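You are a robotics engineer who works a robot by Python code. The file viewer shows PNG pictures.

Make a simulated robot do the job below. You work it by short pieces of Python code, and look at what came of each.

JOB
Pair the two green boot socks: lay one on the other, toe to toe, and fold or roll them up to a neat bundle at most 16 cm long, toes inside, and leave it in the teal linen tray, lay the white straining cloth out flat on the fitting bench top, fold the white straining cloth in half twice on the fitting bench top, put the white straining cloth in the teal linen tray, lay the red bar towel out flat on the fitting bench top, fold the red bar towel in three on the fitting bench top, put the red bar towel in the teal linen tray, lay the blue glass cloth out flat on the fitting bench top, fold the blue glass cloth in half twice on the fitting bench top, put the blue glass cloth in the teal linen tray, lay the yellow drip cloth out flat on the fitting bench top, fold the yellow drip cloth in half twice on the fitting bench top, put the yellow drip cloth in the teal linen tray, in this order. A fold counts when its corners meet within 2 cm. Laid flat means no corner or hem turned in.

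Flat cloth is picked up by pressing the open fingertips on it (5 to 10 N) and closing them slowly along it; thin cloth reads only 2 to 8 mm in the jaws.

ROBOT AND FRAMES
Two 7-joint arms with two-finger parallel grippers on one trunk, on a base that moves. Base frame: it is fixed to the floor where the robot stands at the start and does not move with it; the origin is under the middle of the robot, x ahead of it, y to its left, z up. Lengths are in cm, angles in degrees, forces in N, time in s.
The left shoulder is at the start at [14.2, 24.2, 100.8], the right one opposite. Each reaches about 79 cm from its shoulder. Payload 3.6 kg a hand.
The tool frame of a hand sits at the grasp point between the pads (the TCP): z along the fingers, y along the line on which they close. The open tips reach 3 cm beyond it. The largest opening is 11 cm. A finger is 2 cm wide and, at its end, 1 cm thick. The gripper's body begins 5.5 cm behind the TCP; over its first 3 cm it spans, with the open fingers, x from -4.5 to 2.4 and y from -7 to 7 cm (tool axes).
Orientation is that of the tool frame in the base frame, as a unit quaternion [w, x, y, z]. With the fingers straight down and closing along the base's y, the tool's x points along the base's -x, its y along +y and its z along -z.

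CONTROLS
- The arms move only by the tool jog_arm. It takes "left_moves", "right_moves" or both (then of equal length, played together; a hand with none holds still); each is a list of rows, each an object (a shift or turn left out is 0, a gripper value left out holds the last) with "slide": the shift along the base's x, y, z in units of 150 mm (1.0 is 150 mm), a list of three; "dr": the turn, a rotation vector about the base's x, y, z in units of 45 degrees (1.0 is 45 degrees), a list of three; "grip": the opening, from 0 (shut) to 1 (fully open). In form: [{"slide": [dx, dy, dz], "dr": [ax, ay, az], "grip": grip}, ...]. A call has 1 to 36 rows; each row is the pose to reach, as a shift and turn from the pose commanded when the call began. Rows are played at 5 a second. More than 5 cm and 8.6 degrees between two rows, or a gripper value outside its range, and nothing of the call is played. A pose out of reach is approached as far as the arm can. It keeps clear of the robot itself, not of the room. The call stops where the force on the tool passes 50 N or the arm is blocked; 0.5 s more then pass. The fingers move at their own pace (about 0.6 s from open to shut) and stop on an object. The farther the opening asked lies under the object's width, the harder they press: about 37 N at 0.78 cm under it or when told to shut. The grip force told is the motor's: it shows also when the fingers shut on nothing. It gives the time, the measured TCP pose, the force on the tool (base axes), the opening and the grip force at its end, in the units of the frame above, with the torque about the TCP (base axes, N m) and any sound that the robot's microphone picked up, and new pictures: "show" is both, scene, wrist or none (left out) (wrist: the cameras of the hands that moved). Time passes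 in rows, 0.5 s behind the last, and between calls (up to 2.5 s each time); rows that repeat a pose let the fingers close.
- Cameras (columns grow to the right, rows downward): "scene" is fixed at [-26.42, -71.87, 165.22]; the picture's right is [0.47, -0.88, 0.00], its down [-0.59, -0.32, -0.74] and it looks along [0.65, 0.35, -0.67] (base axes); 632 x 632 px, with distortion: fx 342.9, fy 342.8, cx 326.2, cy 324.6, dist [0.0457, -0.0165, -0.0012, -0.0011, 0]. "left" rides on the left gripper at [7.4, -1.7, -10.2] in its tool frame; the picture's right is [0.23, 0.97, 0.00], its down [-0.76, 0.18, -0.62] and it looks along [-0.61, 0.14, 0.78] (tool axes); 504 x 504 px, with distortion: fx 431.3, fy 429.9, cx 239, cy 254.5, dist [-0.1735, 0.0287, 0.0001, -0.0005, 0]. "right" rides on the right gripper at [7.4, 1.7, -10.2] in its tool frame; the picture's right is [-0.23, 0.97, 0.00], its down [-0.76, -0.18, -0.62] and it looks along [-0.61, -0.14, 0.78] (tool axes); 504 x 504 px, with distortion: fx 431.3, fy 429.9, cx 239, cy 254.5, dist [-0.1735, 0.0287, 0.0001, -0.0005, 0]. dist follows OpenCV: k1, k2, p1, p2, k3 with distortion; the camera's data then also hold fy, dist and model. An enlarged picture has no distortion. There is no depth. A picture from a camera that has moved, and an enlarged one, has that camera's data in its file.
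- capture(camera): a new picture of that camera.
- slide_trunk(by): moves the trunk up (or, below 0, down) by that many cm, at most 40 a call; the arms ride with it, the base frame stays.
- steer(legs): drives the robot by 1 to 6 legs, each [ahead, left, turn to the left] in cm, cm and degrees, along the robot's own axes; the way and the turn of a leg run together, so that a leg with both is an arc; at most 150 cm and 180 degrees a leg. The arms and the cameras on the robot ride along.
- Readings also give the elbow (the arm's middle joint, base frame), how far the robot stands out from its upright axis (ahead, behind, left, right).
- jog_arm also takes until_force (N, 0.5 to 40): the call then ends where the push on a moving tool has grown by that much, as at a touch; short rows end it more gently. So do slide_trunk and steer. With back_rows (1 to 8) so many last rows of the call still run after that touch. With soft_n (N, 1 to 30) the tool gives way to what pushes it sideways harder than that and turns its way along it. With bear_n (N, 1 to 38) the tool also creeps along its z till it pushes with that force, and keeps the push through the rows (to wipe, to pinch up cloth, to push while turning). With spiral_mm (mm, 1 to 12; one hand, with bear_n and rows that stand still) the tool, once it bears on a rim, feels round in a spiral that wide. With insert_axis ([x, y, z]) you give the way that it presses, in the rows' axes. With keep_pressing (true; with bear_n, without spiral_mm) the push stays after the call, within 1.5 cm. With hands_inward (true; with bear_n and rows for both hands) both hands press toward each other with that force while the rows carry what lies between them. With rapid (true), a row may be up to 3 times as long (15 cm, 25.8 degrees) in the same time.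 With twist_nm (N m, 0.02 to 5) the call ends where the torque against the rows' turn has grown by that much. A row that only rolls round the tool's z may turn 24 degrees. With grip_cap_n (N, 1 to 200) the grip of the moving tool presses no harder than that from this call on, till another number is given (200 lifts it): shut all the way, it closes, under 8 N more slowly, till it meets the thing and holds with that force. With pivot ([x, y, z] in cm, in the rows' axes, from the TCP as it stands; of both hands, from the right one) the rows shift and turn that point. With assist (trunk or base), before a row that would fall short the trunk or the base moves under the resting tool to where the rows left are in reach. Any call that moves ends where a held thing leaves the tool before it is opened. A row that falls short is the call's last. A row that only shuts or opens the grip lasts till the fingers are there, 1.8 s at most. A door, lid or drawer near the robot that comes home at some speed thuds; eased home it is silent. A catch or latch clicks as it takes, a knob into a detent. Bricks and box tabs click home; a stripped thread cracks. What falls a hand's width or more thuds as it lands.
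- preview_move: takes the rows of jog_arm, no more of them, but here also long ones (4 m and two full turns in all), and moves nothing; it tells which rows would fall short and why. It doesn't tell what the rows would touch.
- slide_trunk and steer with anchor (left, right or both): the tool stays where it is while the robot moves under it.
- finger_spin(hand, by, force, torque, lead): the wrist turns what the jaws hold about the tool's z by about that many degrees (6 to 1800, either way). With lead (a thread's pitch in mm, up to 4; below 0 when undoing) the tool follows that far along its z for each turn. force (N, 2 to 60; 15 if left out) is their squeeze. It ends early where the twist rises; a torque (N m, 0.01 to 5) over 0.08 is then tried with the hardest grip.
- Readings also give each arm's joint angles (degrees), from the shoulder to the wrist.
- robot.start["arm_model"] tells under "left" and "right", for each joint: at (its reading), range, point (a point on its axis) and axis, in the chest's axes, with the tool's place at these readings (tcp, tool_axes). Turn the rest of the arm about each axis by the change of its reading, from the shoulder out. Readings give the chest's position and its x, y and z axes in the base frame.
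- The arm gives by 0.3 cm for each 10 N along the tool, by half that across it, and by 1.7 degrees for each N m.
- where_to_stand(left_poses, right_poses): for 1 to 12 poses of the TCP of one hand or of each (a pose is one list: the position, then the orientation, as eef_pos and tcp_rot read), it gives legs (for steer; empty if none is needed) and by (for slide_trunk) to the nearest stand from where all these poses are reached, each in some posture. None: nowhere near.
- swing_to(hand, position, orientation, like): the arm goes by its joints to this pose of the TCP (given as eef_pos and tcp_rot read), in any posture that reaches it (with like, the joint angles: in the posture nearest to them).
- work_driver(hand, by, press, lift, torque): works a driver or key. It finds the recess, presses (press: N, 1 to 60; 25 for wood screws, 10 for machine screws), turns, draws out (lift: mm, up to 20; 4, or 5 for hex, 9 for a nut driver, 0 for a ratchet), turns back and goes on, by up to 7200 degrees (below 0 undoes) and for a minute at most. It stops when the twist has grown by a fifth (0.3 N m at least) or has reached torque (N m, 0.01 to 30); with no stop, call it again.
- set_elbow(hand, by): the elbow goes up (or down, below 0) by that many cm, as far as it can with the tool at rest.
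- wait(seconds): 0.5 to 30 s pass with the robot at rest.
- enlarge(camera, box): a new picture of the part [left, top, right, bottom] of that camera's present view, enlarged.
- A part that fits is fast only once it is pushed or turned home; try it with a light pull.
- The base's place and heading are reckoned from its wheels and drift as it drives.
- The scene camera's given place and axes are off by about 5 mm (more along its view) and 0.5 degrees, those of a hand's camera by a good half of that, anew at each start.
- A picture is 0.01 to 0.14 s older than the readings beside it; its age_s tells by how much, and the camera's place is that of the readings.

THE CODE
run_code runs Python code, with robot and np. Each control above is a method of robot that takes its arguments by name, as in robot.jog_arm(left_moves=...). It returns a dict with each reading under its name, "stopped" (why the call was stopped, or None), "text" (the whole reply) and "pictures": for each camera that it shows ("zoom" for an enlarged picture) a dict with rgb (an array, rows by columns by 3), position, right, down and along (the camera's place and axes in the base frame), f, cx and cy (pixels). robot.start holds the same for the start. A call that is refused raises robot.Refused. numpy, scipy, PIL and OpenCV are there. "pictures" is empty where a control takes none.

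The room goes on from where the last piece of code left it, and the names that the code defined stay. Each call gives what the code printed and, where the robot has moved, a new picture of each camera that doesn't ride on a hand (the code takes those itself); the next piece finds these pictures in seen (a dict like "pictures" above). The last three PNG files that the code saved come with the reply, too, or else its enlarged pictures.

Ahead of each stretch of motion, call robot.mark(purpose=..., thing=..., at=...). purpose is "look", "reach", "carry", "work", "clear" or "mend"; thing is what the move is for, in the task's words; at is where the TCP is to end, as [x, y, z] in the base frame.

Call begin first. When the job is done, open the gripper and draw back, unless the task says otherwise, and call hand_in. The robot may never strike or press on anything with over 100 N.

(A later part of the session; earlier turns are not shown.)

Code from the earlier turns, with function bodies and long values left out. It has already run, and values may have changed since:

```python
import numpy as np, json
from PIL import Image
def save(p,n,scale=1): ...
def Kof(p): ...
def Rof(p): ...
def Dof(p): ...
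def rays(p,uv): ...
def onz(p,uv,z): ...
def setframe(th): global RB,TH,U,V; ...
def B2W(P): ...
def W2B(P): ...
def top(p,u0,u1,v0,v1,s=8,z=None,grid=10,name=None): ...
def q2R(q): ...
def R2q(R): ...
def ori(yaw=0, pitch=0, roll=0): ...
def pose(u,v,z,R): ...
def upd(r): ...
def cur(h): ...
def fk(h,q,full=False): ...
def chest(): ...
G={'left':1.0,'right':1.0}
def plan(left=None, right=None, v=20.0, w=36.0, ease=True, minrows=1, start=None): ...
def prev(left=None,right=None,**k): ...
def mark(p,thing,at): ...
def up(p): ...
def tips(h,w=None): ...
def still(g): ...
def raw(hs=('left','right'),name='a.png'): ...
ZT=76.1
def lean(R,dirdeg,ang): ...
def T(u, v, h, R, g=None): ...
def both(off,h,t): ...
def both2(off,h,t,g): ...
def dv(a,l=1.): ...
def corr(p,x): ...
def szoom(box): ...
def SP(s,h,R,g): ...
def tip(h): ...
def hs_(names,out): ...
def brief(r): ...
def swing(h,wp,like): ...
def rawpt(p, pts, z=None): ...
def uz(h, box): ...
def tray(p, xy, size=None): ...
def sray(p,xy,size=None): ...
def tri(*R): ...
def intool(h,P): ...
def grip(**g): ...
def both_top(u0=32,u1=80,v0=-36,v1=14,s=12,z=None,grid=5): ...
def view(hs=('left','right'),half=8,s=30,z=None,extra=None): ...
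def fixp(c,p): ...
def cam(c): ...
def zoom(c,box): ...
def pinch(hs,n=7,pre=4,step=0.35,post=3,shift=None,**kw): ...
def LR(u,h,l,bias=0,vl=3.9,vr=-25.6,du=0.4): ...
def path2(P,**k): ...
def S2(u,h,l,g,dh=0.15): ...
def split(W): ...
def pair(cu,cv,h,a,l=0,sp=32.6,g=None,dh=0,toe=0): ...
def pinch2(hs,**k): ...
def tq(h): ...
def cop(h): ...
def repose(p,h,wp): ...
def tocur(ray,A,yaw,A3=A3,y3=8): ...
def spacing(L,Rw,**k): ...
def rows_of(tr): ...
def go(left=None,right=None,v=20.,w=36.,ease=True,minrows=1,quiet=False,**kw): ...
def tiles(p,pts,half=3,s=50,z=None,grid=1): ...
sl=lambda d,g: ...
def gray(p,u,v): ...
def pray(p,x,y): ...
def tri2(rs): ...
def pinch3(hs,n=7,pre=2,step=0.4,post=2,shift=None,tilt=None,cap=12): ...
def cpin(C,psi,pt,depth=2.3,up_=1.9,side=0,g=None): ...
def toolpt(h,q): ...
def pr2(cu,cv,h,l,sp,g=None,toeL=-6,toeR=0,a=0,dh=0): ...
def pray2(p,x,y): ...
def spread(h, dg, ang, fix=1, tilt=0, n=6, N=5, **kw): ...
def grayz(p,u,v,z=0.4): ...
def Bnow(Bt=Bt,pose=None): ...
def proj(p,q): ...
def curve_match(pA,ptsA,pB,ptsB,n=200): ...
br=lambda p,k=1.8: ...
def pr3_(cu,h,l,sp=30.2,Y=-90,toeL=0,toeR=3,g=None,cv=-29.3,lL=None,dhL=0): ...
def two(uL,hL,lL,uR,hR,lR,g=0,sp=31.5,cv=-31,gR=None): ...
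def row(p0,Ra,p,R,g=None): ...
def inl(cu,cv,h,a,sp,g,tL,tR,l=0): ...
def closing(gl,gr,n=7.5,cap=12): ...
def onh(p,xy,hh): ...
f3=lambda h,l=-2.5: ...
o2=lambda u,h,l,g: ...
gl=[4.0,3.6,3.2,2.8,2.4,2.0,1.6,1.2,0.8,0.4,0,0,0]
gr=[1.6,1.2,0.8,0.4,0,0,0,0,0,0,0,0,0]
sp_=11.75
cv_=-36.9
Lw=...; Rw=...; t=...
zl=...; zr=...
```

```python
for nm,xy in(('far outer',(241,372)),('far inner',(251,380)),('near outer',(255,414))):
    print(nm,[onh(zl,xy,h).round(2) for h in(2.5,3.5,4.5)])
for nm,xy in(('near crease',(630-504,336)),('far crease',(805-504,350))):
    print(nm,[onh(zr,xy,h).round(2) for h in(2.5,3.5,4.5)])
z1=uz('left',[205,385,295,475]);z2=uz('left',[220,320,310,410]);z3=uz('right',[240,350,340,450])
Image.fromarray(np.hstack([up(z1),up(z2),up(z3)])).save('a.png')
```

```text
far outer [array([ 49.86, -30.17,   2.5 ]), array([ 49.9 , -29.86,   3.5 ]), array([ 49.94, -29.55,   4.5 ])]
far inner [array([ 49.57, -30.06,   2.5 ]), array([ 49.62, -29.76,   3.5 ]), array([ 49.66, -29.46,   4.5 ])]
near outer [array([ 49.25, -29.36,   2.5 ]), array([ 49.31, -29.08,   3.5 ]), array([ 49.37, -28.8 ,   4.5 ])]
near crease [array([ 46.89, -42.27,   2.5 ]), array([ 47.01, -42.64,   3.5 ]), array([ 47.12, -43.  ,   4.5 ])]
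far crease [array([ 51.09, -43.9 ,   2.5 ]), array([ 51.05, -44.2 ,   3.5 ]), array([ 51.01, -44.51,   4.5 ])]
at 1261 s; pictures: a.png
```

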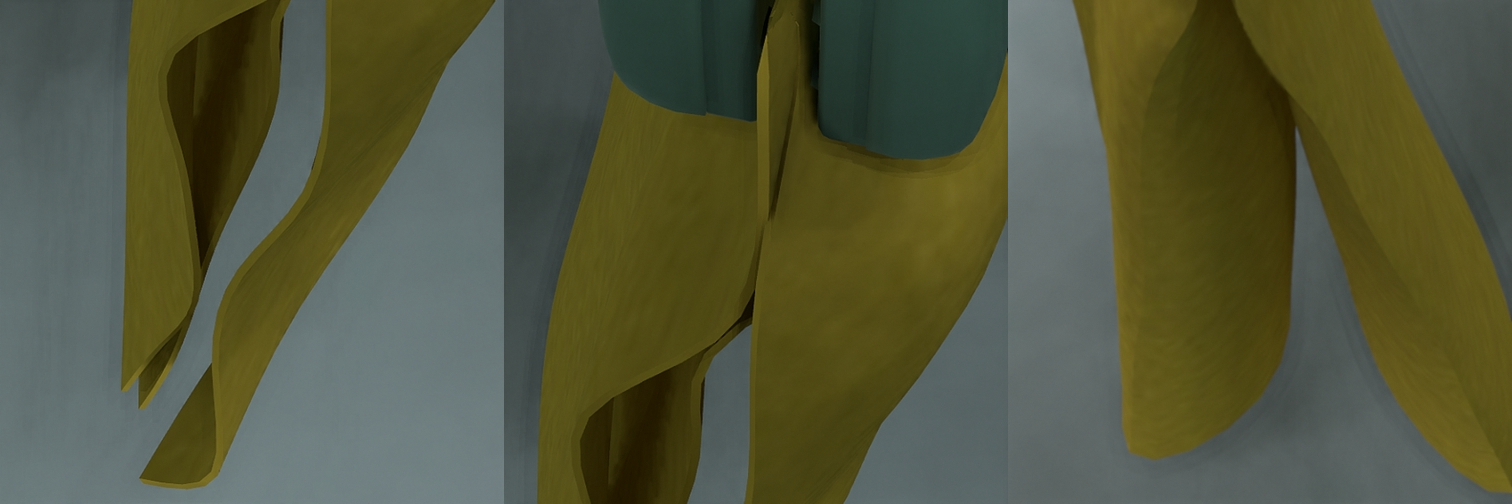

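```python
for l in(-25,-30,-35):
    P=[(43,15.6,l+5),(39,14.4,l),(41.5,12.6,l),(46.5,10,l),(51.5,6.5,-25),(58.5,1.3,-24)]
    W=[inl(u,cv_,h,0,sp_,0,7,7,l_) for u,h,l_ in P]
    Lw,Rw=split(W);t=prev(Lw,Rw,v=11)
    if 'every' in t:break
if 'every' in t:
    r=go(Lw[:2],Rw[:2],v=11,quiet=True)
    r=go(Lw[2:],Rw[2:],v=10)
    ps=both_top(40,64,-50,-24,s=18)
```

```text
17 rows: every row is in reach
l tip=[ 58.45 -31.06   1.37] F=[ 0.2 -0.5  0.6] w=0.25 gf=12 q=[79, 14, -90, 66, 128, -104, -6] elb=[ 45.  -7. 106.]
r tip=[ 58.15 -42.89   0.84] F=[-0.4  1.4 -0.1] w=0.32 gf=14 q=[83, 16, -98, 68, 132, -97, -9] elb=[ 47. -66. 108.]
t=1267.2 stopped=None chest=[ 18.3 -36.5 117. ] []
at 1267 s; pictures: scene, t2.png, a.png, b.png
```

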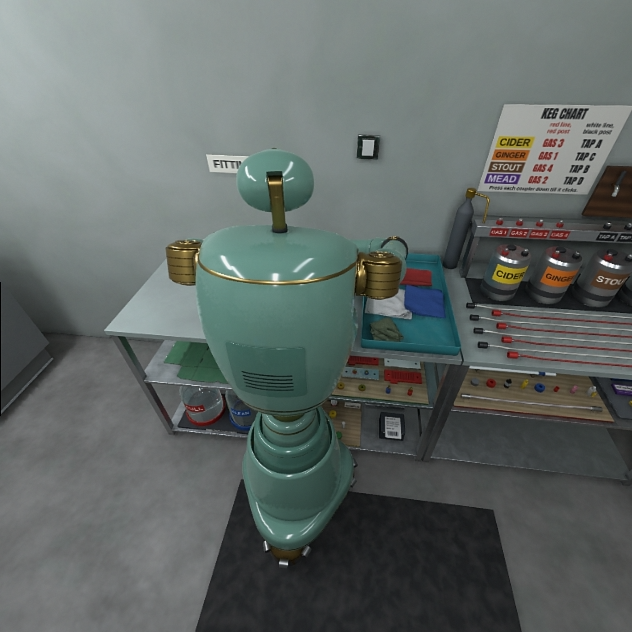

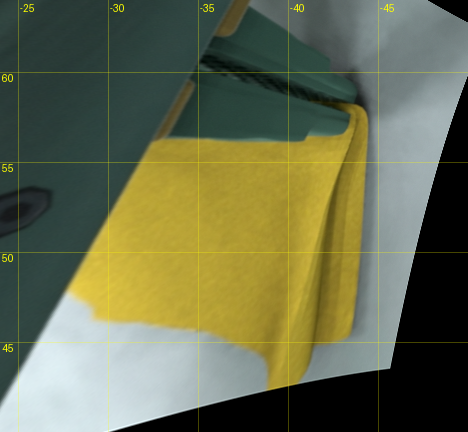

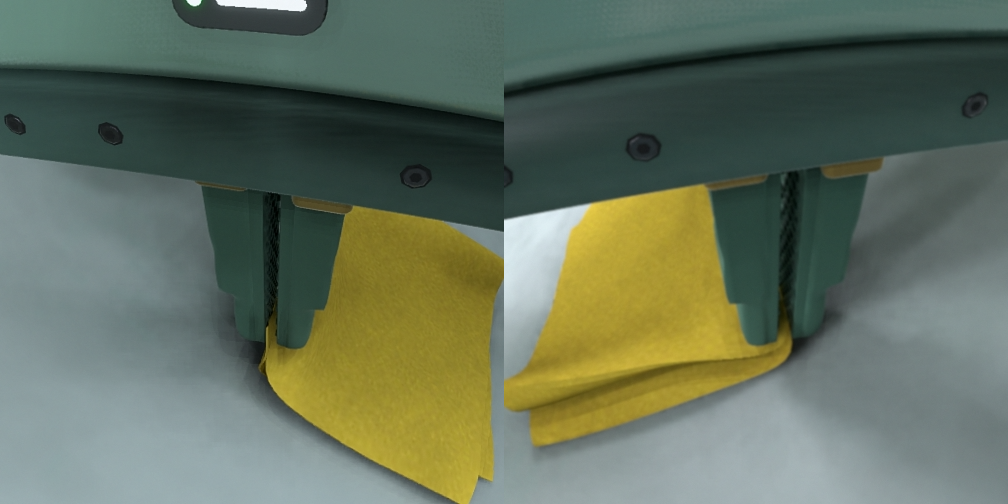

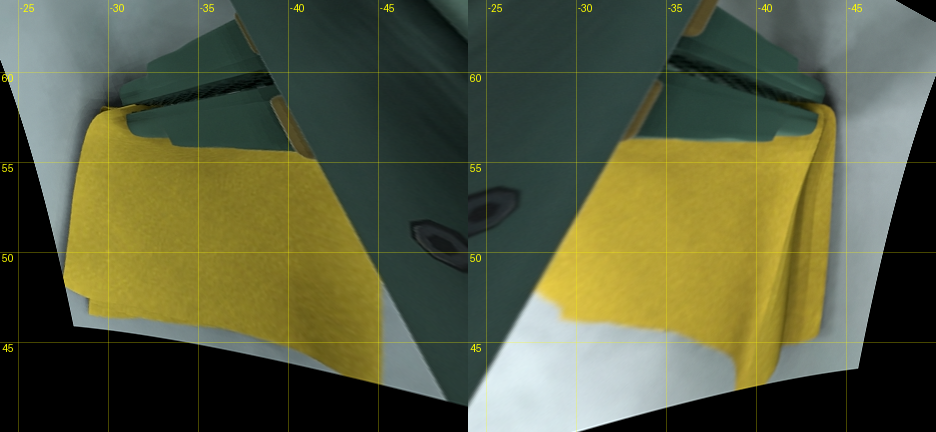

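```python
z1=uz('left',[404,404,504,504]);z2=uz('right',[0,340,130,470]);z3=uz('left',[220,290,330,400]);z4=uz('right',[30,170,150,290])
Image.fromarray(np.vstack([np.hstack([up(z1),up(z2)]),np.hstack([up(z3),up(z4)])])).save('a.png')
```

```text
at 1267 s; pictures: a.png
```

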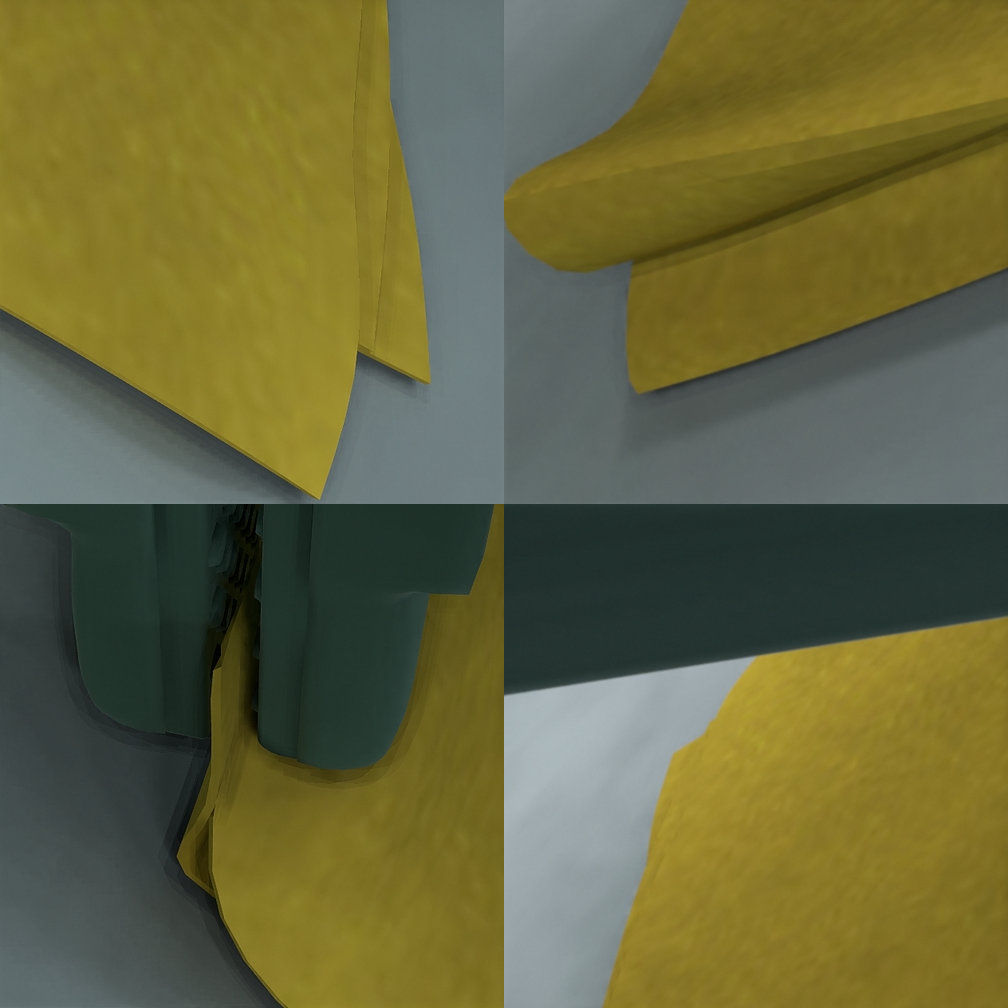

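```python
mark('clear','yellow drip cloth after the second fold',[54,cv_,ZT+13])
W=[inl(59.7,cv_,1.4,0,sp_,3.4,7,7,-15),inl(61.9,cv_,1.9,0,sp_,4,7,7,-7)]
Lw,Rw=split(W);r=go(Lw,Rw,v=5,minrows=6,quiet=True)
W=[inl(61.8,cv_,5,0,sp_+1,4.2,6,6,-5),inl(54,cv_,10,0,sp_+6,5,4,4,-4)]
Lw,Rw=split(W);r=go(Lw,Rw,v=14)
ps=both_top(40,66,-50,-24,s=18)
```

```text
l tip=[ 53.94 -28.34  10.  ] F=[ 0.5 -0.2 -0.7] w=4.94 gf=0 q=[90, 30, -93, 110, 112, -98, 20] elb=[ 44.   1. 112.]
r tip=[ 54.06 -45.58  10.03] F=[ 0.5 -0.7 -0.8] w=4.94 gf=0 q=[98, 32, -103, 112, 112, -88, 16] elb=[ 45. -74. 116.]
t=1271.1 stopped=None chest=[ 18.2 -36.4 117.3] []
at 1271 s; pictures: scene, t2.png, a.png, b.png
```

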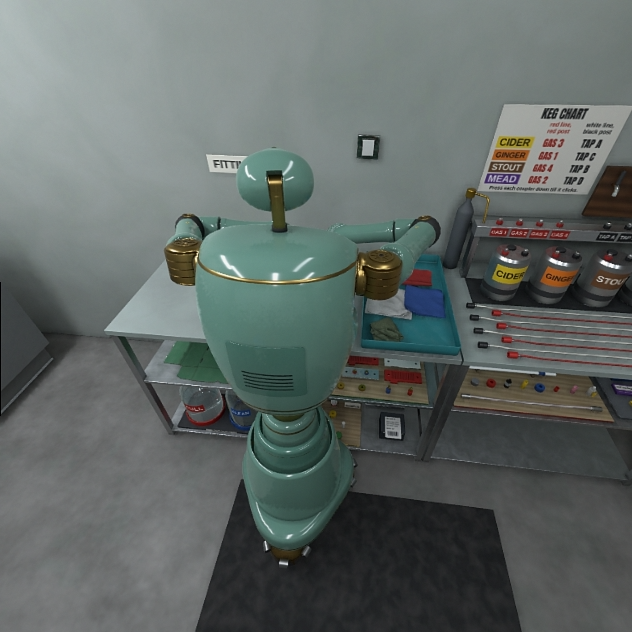

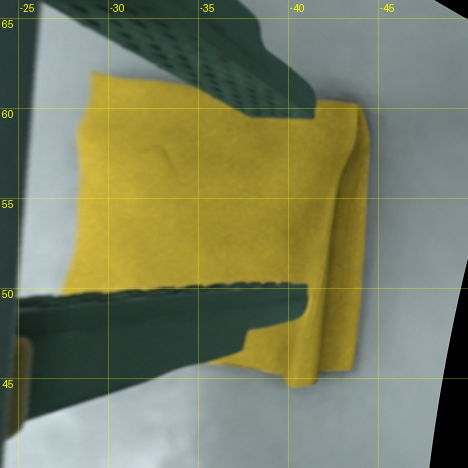

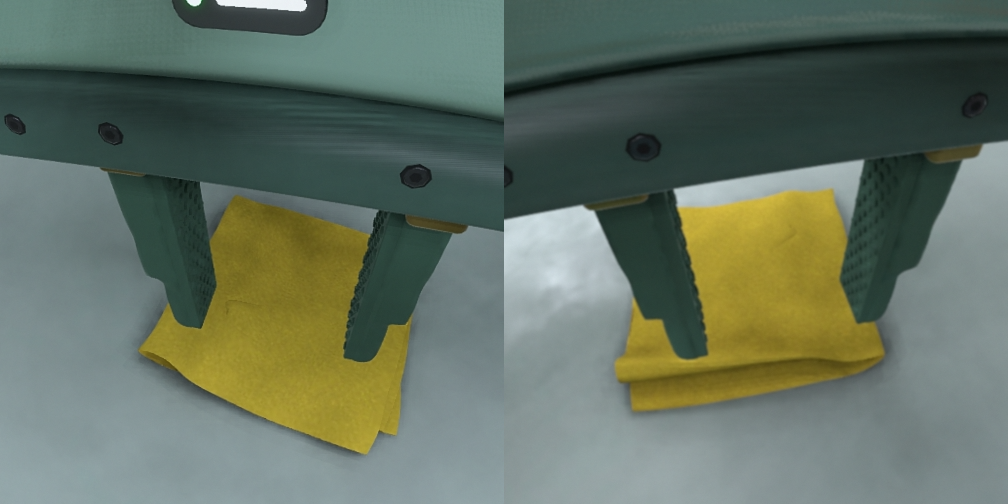

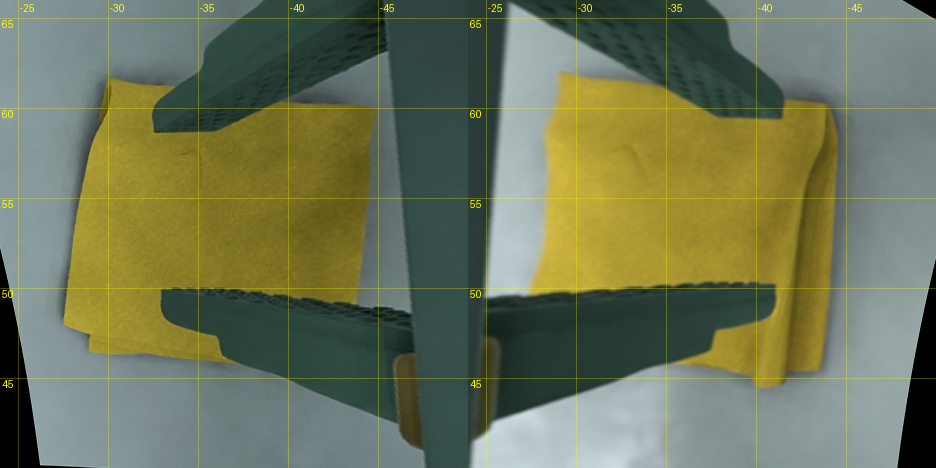

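```python
z1=uz('left',[325,385,425,485]);z2=uz('right',[90,330,190,430]);z3=uz('left',[120,310,220,410]);z4=uz('right',[300,300,400,400])
Image.fromarray(np.vstack([np.hstack([up(z1),up(z2)]),np.hstack([up(z3),up(z4)])])).save('a.png')
```

```text
at 1271 s; pictures: a.png
```

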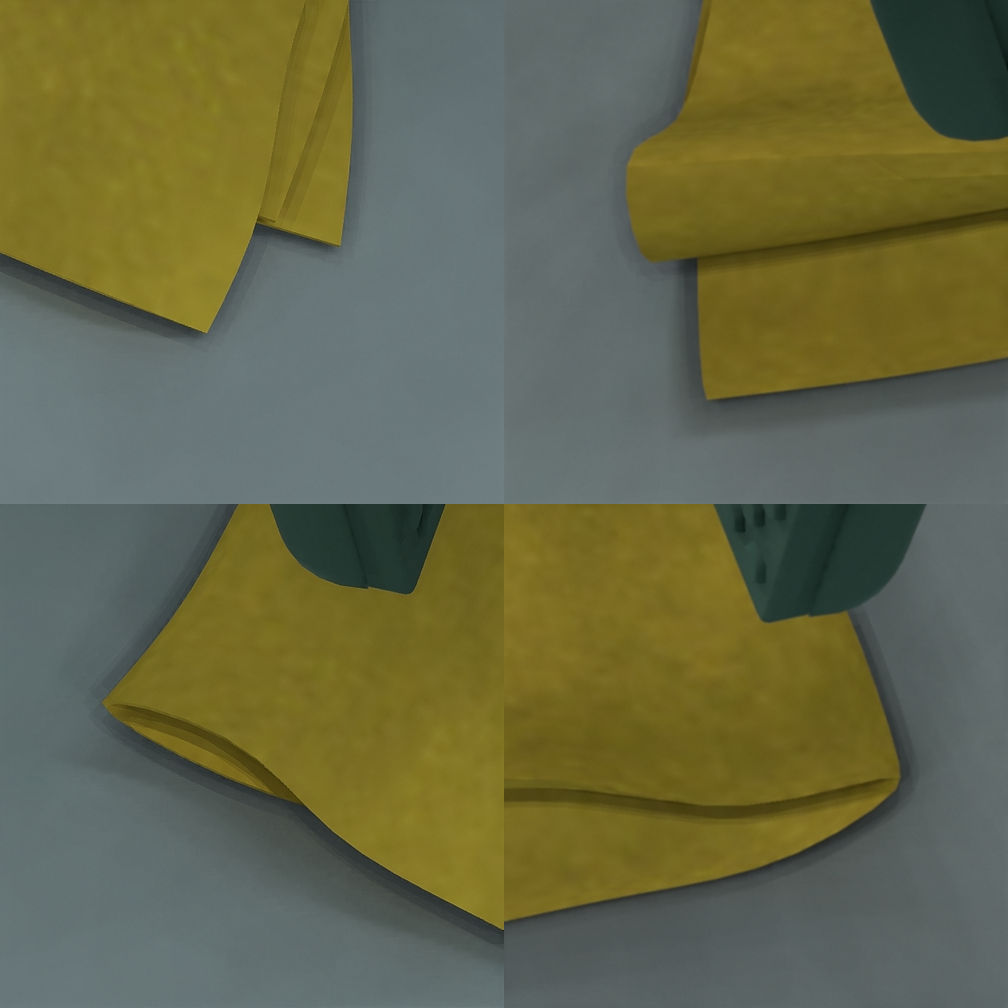

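```python
Rw=[T(50,-42,6,ori(90,0),1.0),T(47.5,-39.5,2.2,ori(90,0),0.3),T(47.5,-39.4,1.0,ori(90,0),0.3)]
t=prev(None,Rw)
if 'every' in t:
    mark('mend','straighten the top layer of the yellow drip cloth',[47.1,-40.8,ZT+3.4])
    r=go(None,Rw,v=7,minrows=10)
    ps=view(half=7)
```

```text
5 rows: every row is in reach
l tip=[ 53.97 -28.32  10.09] F=[-0.6 -0.4  0.2] w=4.94 gf=0 q=[90, 30, -93, 110, 113, -98, 20] elb=[ 44.   1. 112.]
r tip=[ 47.47 -39.59   0.91] F=[ 0.1  0.4 -0.3] w=1.07 gf=0 q=[89, 17, -112, 112, 94, -84, 36] elb=[ 47. -67. 110.]
t=1273.9 stopped=None chest=[ 18.3 -36.4 116.9] []
at 1274 s; pictures: scene, t.png, a.png, b.png
```

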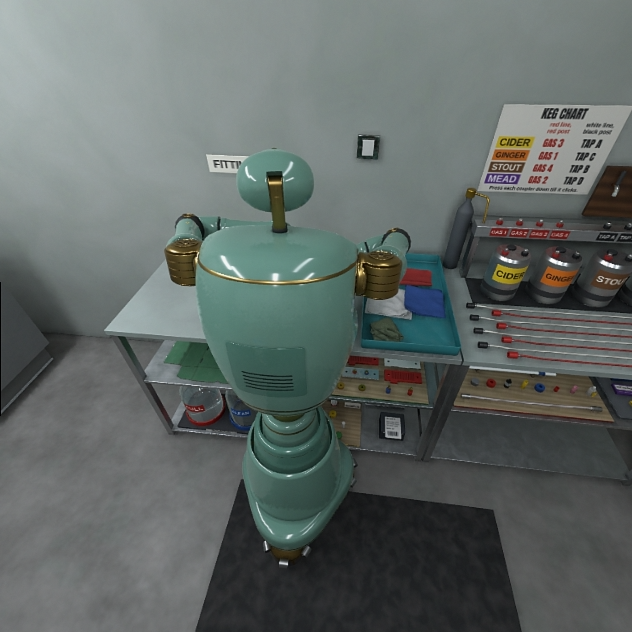

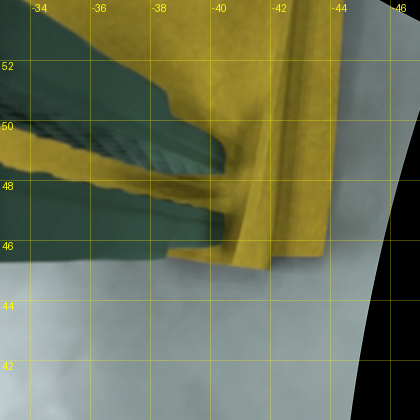

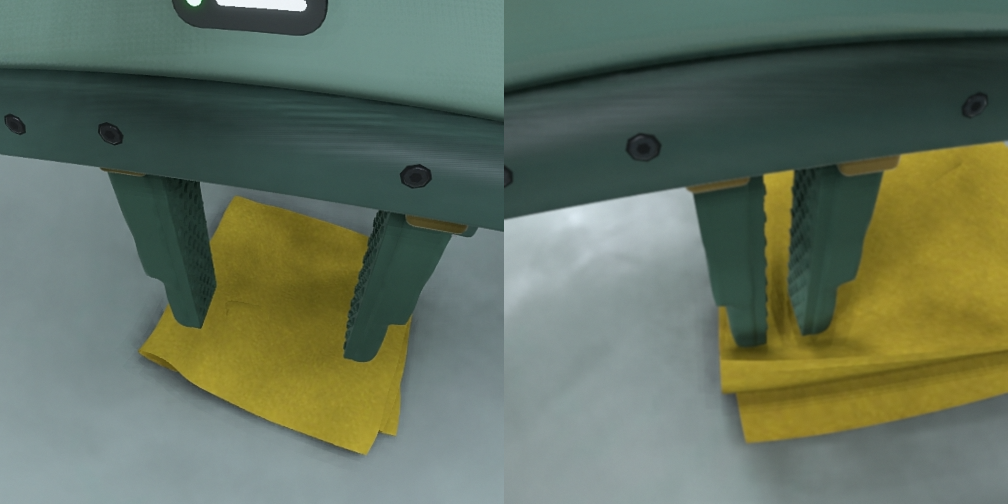

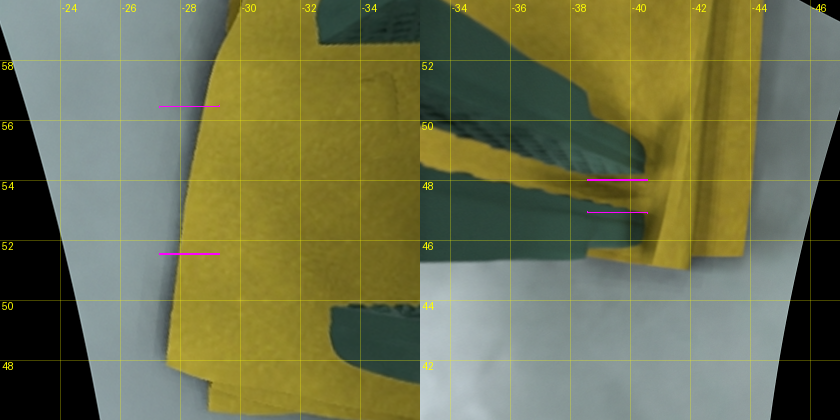

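```python
g=0.6/11;G['right']=g
rows=[still(g)]*3
for k in range(1,7):
    d=sl([-0.45*k/6,-1.35*k/6,0],g);d['dr']=[0,0,5/45*k/6];rows.append(d)
r=upd(robot.jog_arm(right_moves=rows,bear_n=1.6));brief(r)
ps=both_top(40,66,-50,-24,s=18)
z1=uz('left',[325,385,425,485]);z2=uz('right',[190,310,330,450])
Image.fromarray(np.hstack([up(z1),up(z2)])).save('c.png')
```

```text
l tip=[ 53.96 -28.29  10.09] F=[-0.8  0.9  0.4] w=4.94 gf=0 q=[90, 30, -93, 110, 113, -98, 20] elb=[ 44.   1. 112.]
r tip=[ 46.97 -40.97   0.36] F=[-0.2  0.8  0.1] w=0.48 gf=0 q=[89, 19, -113, 114, 92, -84, 31] elb=[ 47. -68. 110.]
t=1276.4 stopped=None chest=[ 18.3 -36.4 116.9] []
at 1276 s; pictures: scene, a.png, b.png, c.png
```

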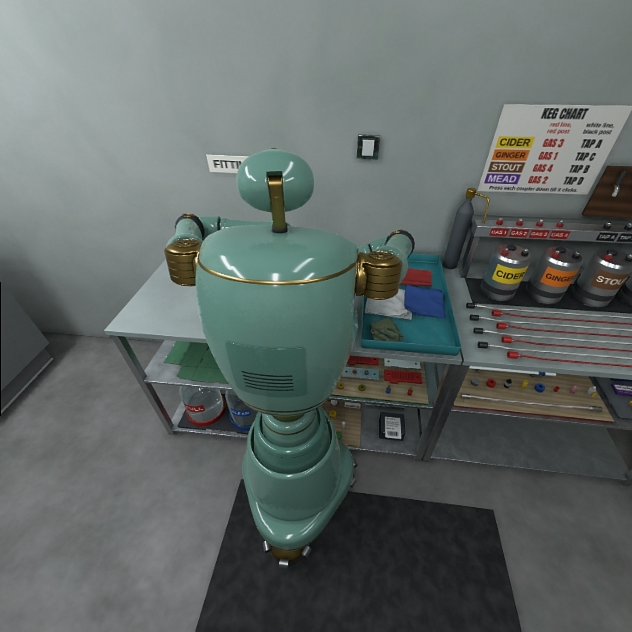

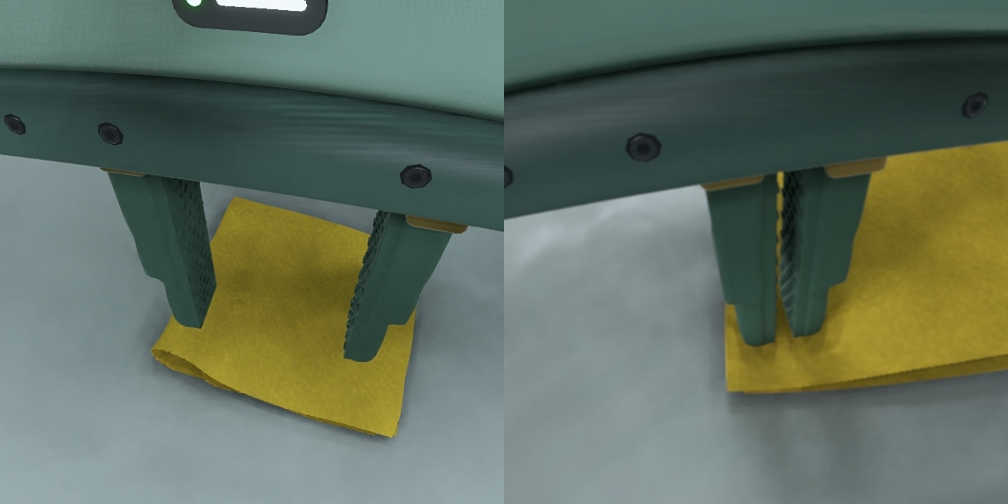

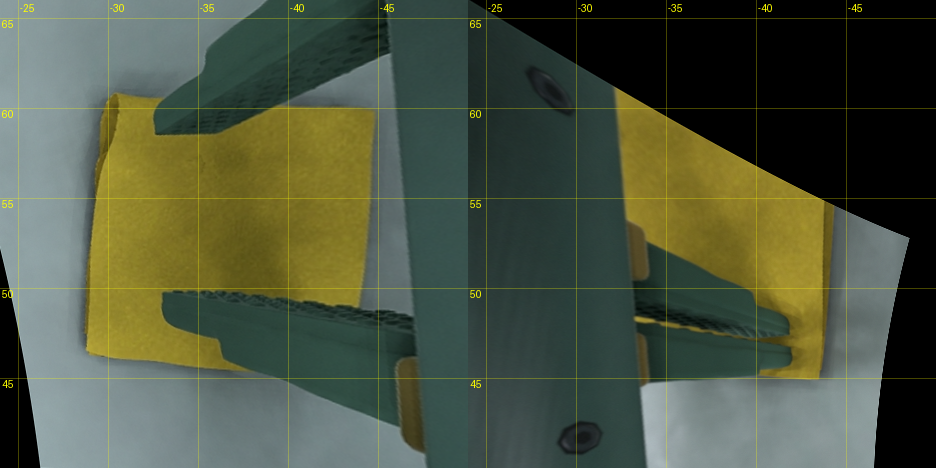

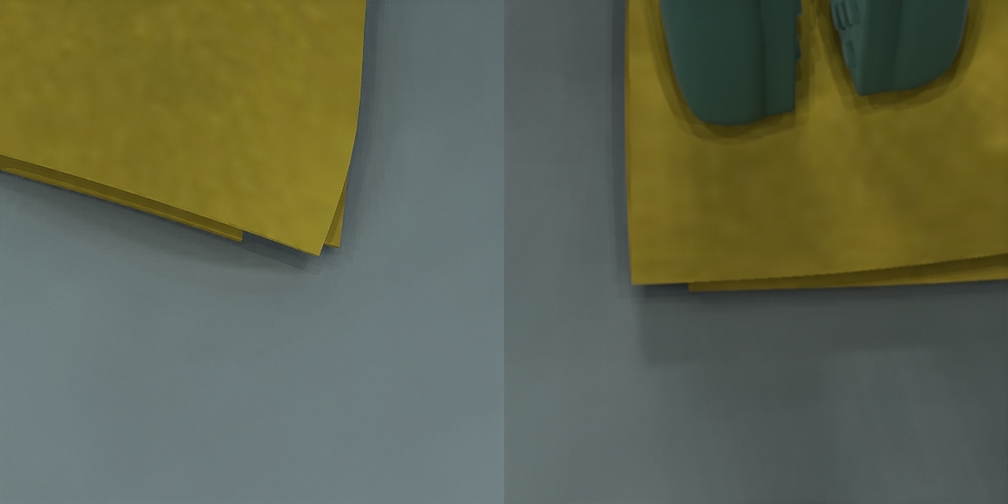

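```python
print([onh(z1,xy,h).round(2) for xy,h in(((319,256),0.5),((341,247),0.25),((242,241),0.1))])
a_=-3
Lf,Rf=inl(56.5,-37.05,7,a_,13,7.3,6,8,-2.5)
Rw=[T(47.0,-41.0,3,ori(94,0),0.6),T(51,-42.3,7.5,ori(91,4),4),Rf]
Lw=[T(54,-28.5,10,lean(ori(-90,4),0,-4),5),T(55,-29.4,9,lean(ori(-91,5),0,-3),6),Lf]
t=prev(Lw,Rw)
if 'every' in t:
    mark('reach','far crease of the folded yellow drip cloth',[57.4,-37,ZT+3])
    r=go(Lw,Rw,v=12)
    ps=both_top(40,66,-50,-24,s=18,z=ZT+0.3)
```

```text
[array([ 46.69, -28.6 ,   0.5 ]), array([ 46.35, -28.87,   0.25]), array([ 47.5 , -28.69,   0.1 ])]
5 rows: every row is in reach
l tip=[ 56.72 -30.25   7.  ] F=[ 0.8  0.2 -0.1] w=7.34 gf=0 q=[85, 26, -92, 101, 107, -96, 12] elb=[ 45.  -1. 109.]
r tip=[ 56.36 -43.49   7.13] F=[-0.3  0.   0.7] w=7.26 gf=0 q=[94, 30, -103, 106, 106, -81, 14] elb=[ 45. -73. 113.]
t=1278.9 stopped=None chest=[ 18.3 -36.4 116.9] []
at 1279 s; pictures: scene, t2.png, a.png, b.png
```

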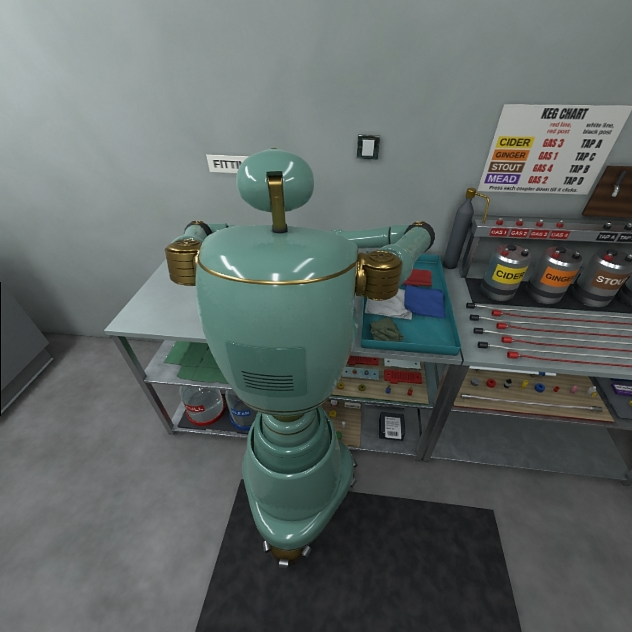

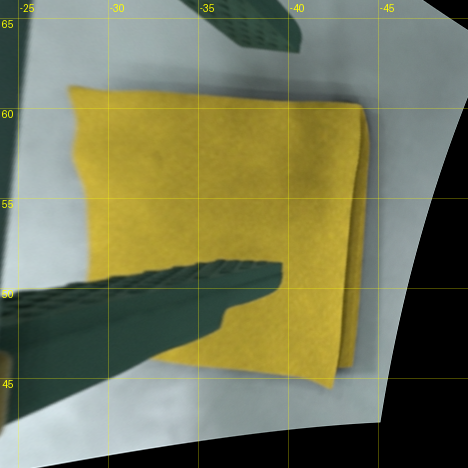

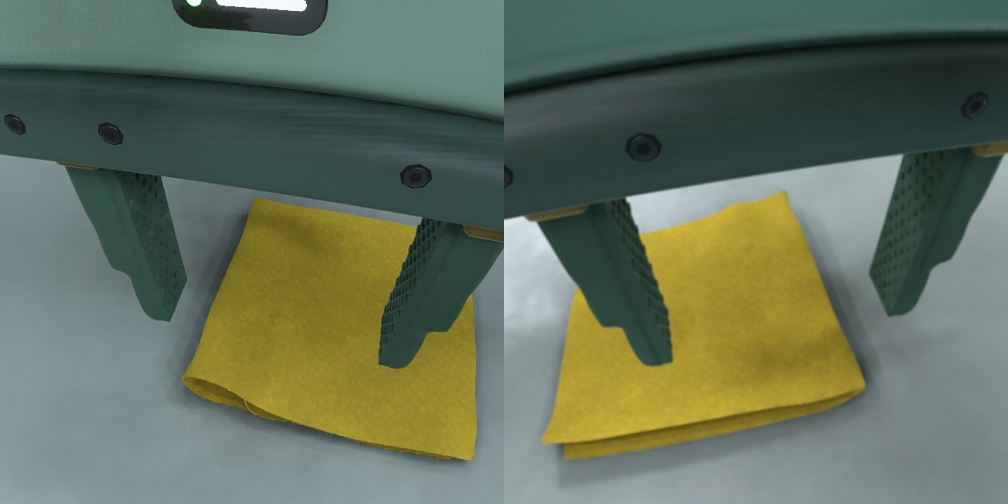

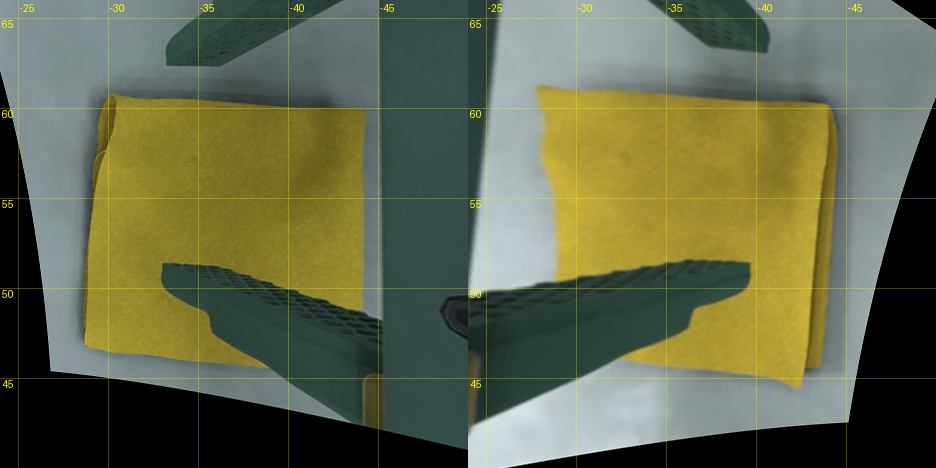

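```python
z1=uz('left',[414,400,504,490]);z2=uz('right',[15,395,105,485]);z3=uz('left',[175,345,285,455]);z4=uz('right',[295,340,385,430])
Image.fromarray(np.vstack([np.hstack([up(z1),up(z2)]),np.hstack([up(z3),up(z4)])])).save('a.png')
```

```text
at 1279 s; pictures: a.png
```

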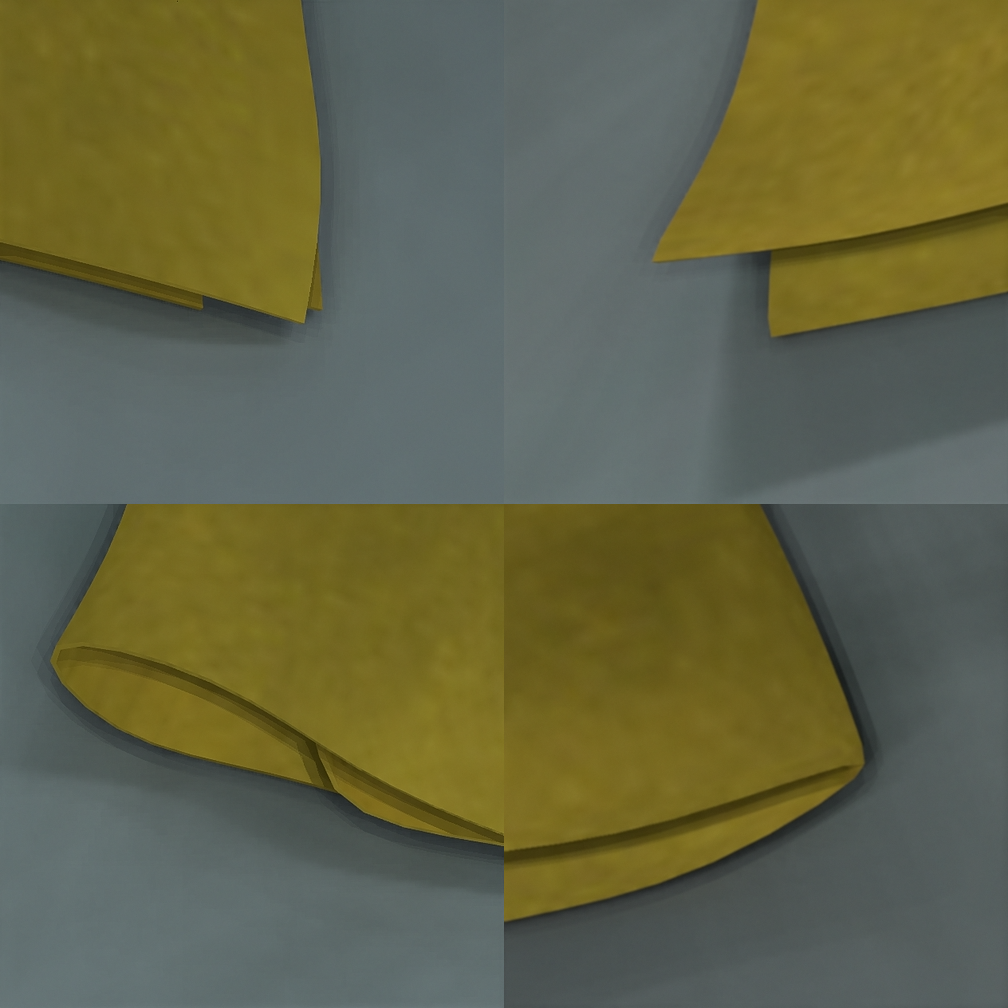

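```python
a_=-2;sp_=11.2;cv_=-36.75
W=[inl(57.6,cv_,3,a_,sp_,7.0,6,8,-2.5),inl(57.6,cv_,0.75,a_,sp_,7.0,6,8,-2.5)]
Lw,Rw=split(W);t=prev(Lw,Rw)
if 'every' in t:
    r=go(Lw,Rw,v=9)
    r=upd(robot.jog_arm(left_moves=[still(G['left'])]*5,right_moves=[still(G['right'])]*5,bear_n=5));brief(r);print(cop('left'),cop('right'))
    ps=view(half=8,z=ZT+0.2)
    z3=uz('left',[150,270,400,420]);Image.fromarray(up(z3)).save('c.png')
```

```text
3 rows: every row is in reach
l tip=[ 58.16 -31.19   0.74] F=[-0.2 -0.5  0.5] w=7.00 gf=0 q=[78, 22, -92, 91, 99, -90, 4] elb=[ 44.  -3. 106.]
r tip=[ 57.35 -42.5    0.74] F=[ 0.3 -0.4 -0.2] w=7.12 gf=0 q=[86, 26, -104, 97, 99, -77, 8] elb=[ 45. -71. 109.]
t=1280.4 stopped=None chest=[ 18.3 -36.4 116.9] []
l tip=[ 58.11 -31.09   0.17] F=[-1.8 -1.1  3.9] w=7.00 gf=0 q=[77, 22, -92, 91, 98, -89, 4] elb=[ 44.  -3. 105.]
r tip=[ 57.46 -42.31   0.2 ] F=[-5.2  0.3  9.5] w=6.88 gf=0 q=[85, 25, -104, 95, 99, -76, 7] elb=[ 45. -71. 109.]
t=1282.0 stopped=None chest=[ 18.  -36.3 117. ] ['left_mean force: [-0.66, -0.36, 2.37]', 'right_mean force: [-1.46, -1.06, 3.38]']
(4.2, 3.7) (-4.5, 9.2)
at 1282 s; pictures: scene, a.png, b.png, c.png
```

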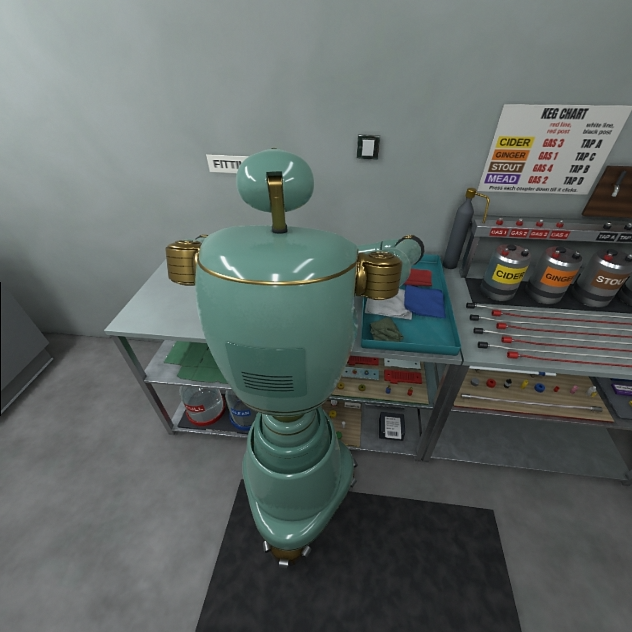

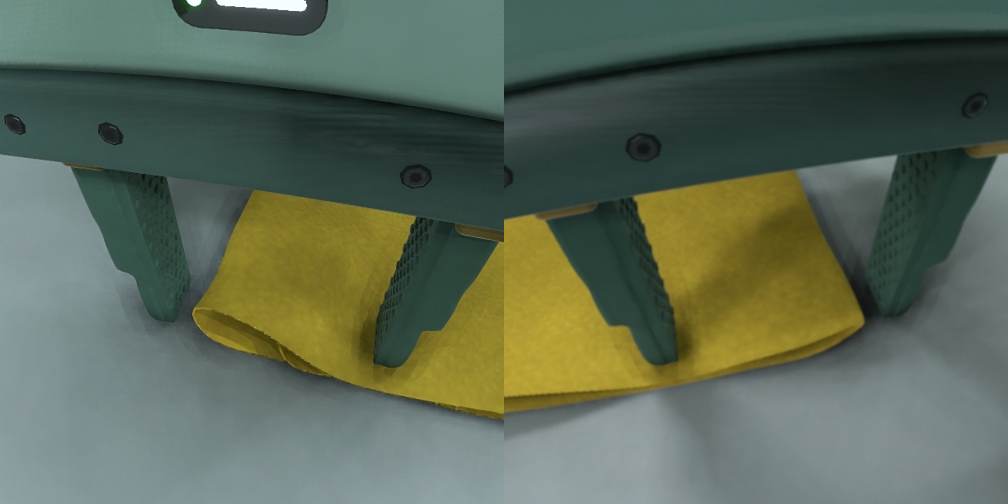

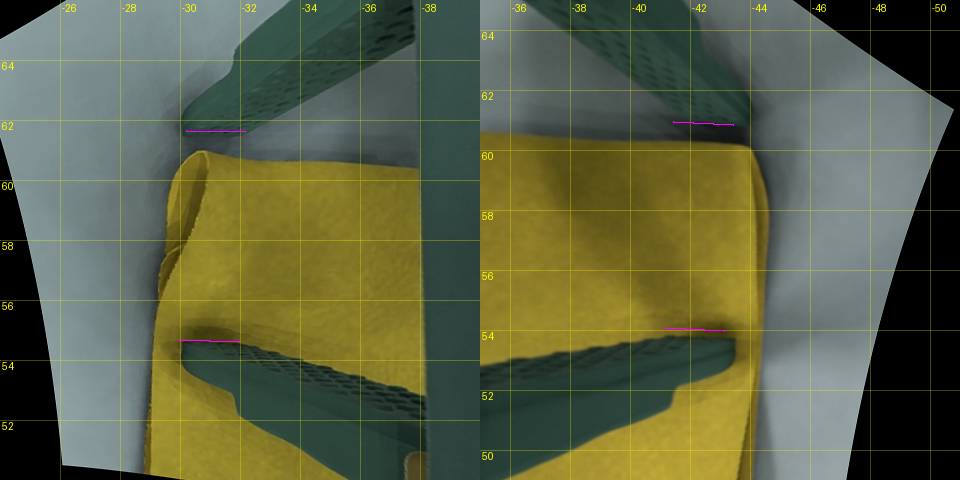

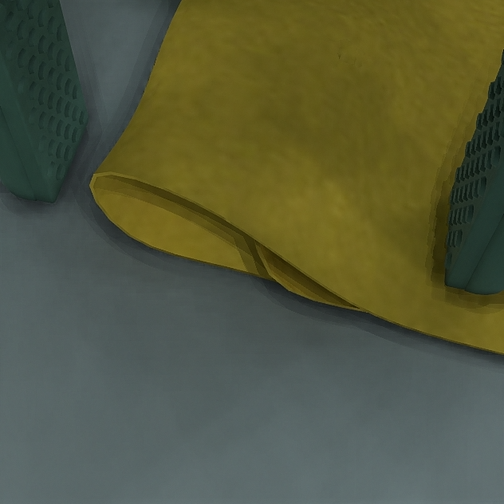

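```python
mark('work','pick up the folded yellow drip cloth',[54.5,-36.7,ZT+3])
r=pinch3(('left','right'),n=6.5,pre=2,shift={'left':dv(178,3.2),'right':dv(178,3.2)},tilt={'left':(0,1.0),'right':(0,1.0)})
ps=view(half=8,z=ZT+0.2)
zl=uz('left',[195,270,345,420]);zr=uz('right',[210,260,360,410])
Image.fromarray(np.hstack([up(zl),up(zr)])).save('c.png')
```

```text
l tip=[ 54.89 -31.24   0.22] F=[ 1.6 -1.5  6. ] w=0.36 gf=31 q=[76, 24, -94, 99, 95, -89, 11] elb=[ 44.  -2. 105.]
r tip=[ 54.14 -42.11   0.23] F=[-0.5  0.4  8.6] w=0.46 gf=18 q=[85, 26, -105, 103, 94, -76, 15] elb=[ 45. -71. 109.]
t=1287.1 stopped=None chest=[ 18.2 -36.4 117. ] ['left_mean force: [0.52, -1.07, 6.53]', 'right_mean force: [-0.79, 0.67, 7.11]']
at 1287 s; pictures: scene, a.png, b.png, c.png
```

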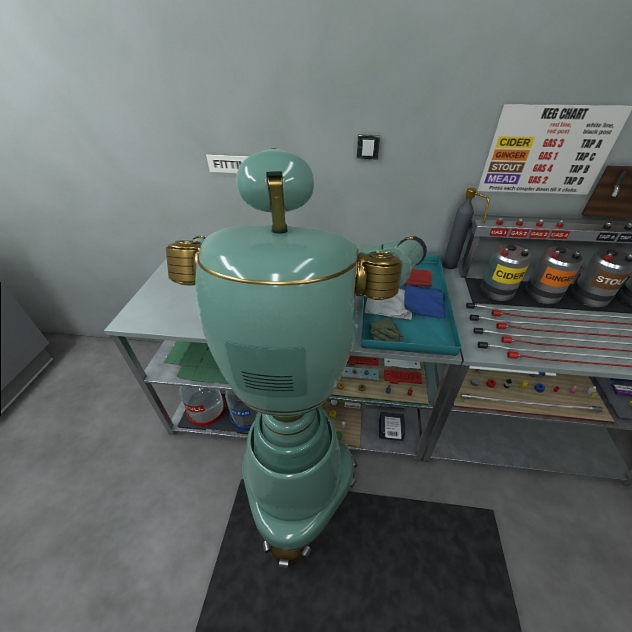

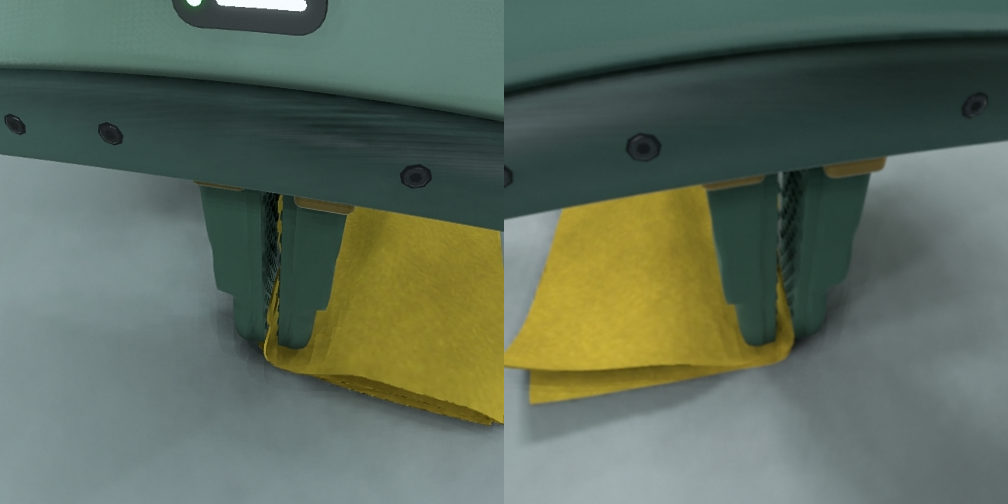

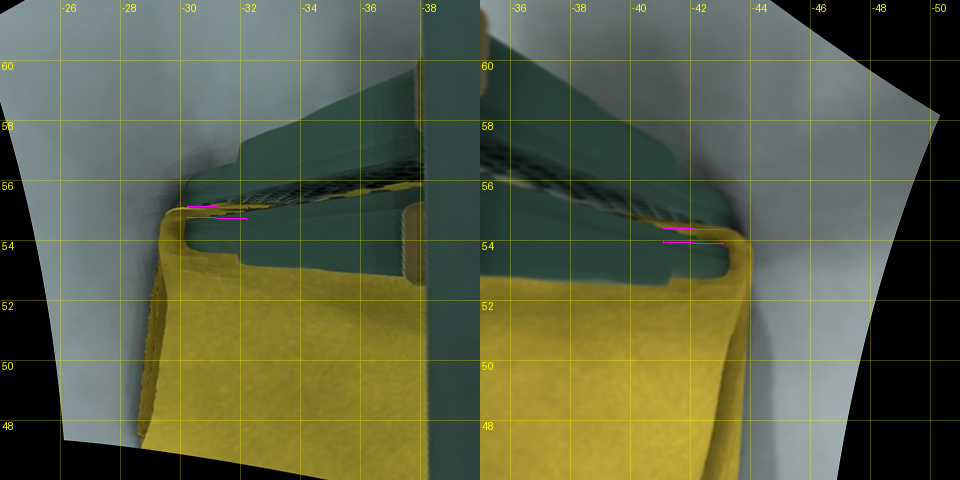

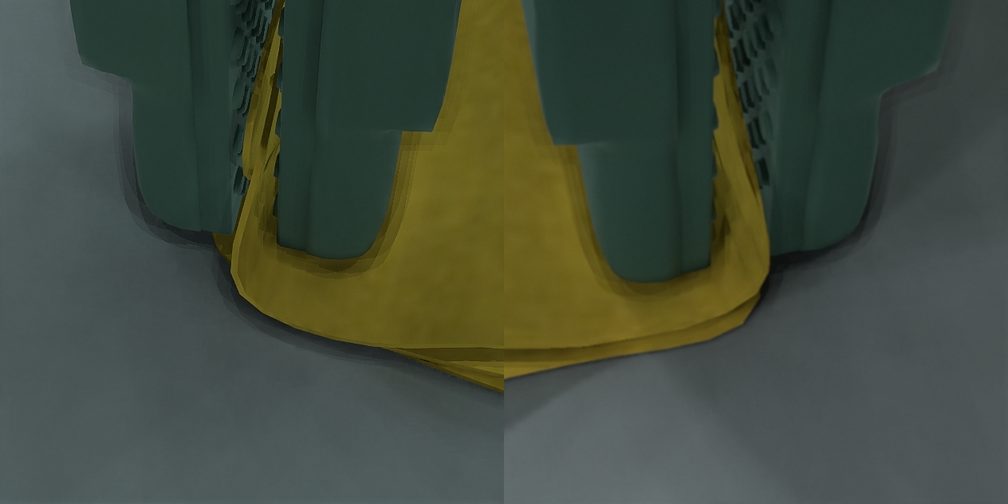

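```python
sp_=10.9;cv_=-36.7
W=[inl(54.3,cv_,2,-3,sp_,0,6,8,-2),inl(51.5,cv_,7.5,-1,sp_,0,6.5,7.5,-6),inl(49,cv_,12,0,sp_,0,7,7,-10),inl(47,cv_,18.5,0,sp_,0,7,7,-14)]
Lw,Rw=split(W);t=prev(Lw,Rw)
if 'every' in t:
    mark('carry','folded yellow drip cloth to the teal linen tray',[46,-82,ZT+4])
    r=go(Lw,Rw,v=12)
    ps={h:cam(h) for h in('left','right')};Image.fromarray(np.hstack([up(ps[h]) for h in ps])).save('a.png')
    zl=uz('left',[150,300,330,480]);zr=uz('right',[230,300,410,480])
    Image.fromarray(np.hstack([up(zl),up(zr)])).save('b.png')
```

```text
6 rows: every row is in reach
l tip=[ 47.02 -31.08  18.31] F=[-0.7 -1.4 -0.7] w=0.38 gf=12 q=[100, 28, -90, 118, 133, -99, 29] elb=[ 45.   0. 117.]
r tip=[ 46.97 -42.28  18.23] F=[ 0.9  1.1 -0.6] w=0.45 gf=11 q=[108, 30, -99, 120, 133, -90, 24] elb=[ 45. -74. 120.]
t=1289.7 stopped=None chest=[ 18.3 -36.5 116.9] []
at 1291 s; pictures: scene, a.png, b.png
```

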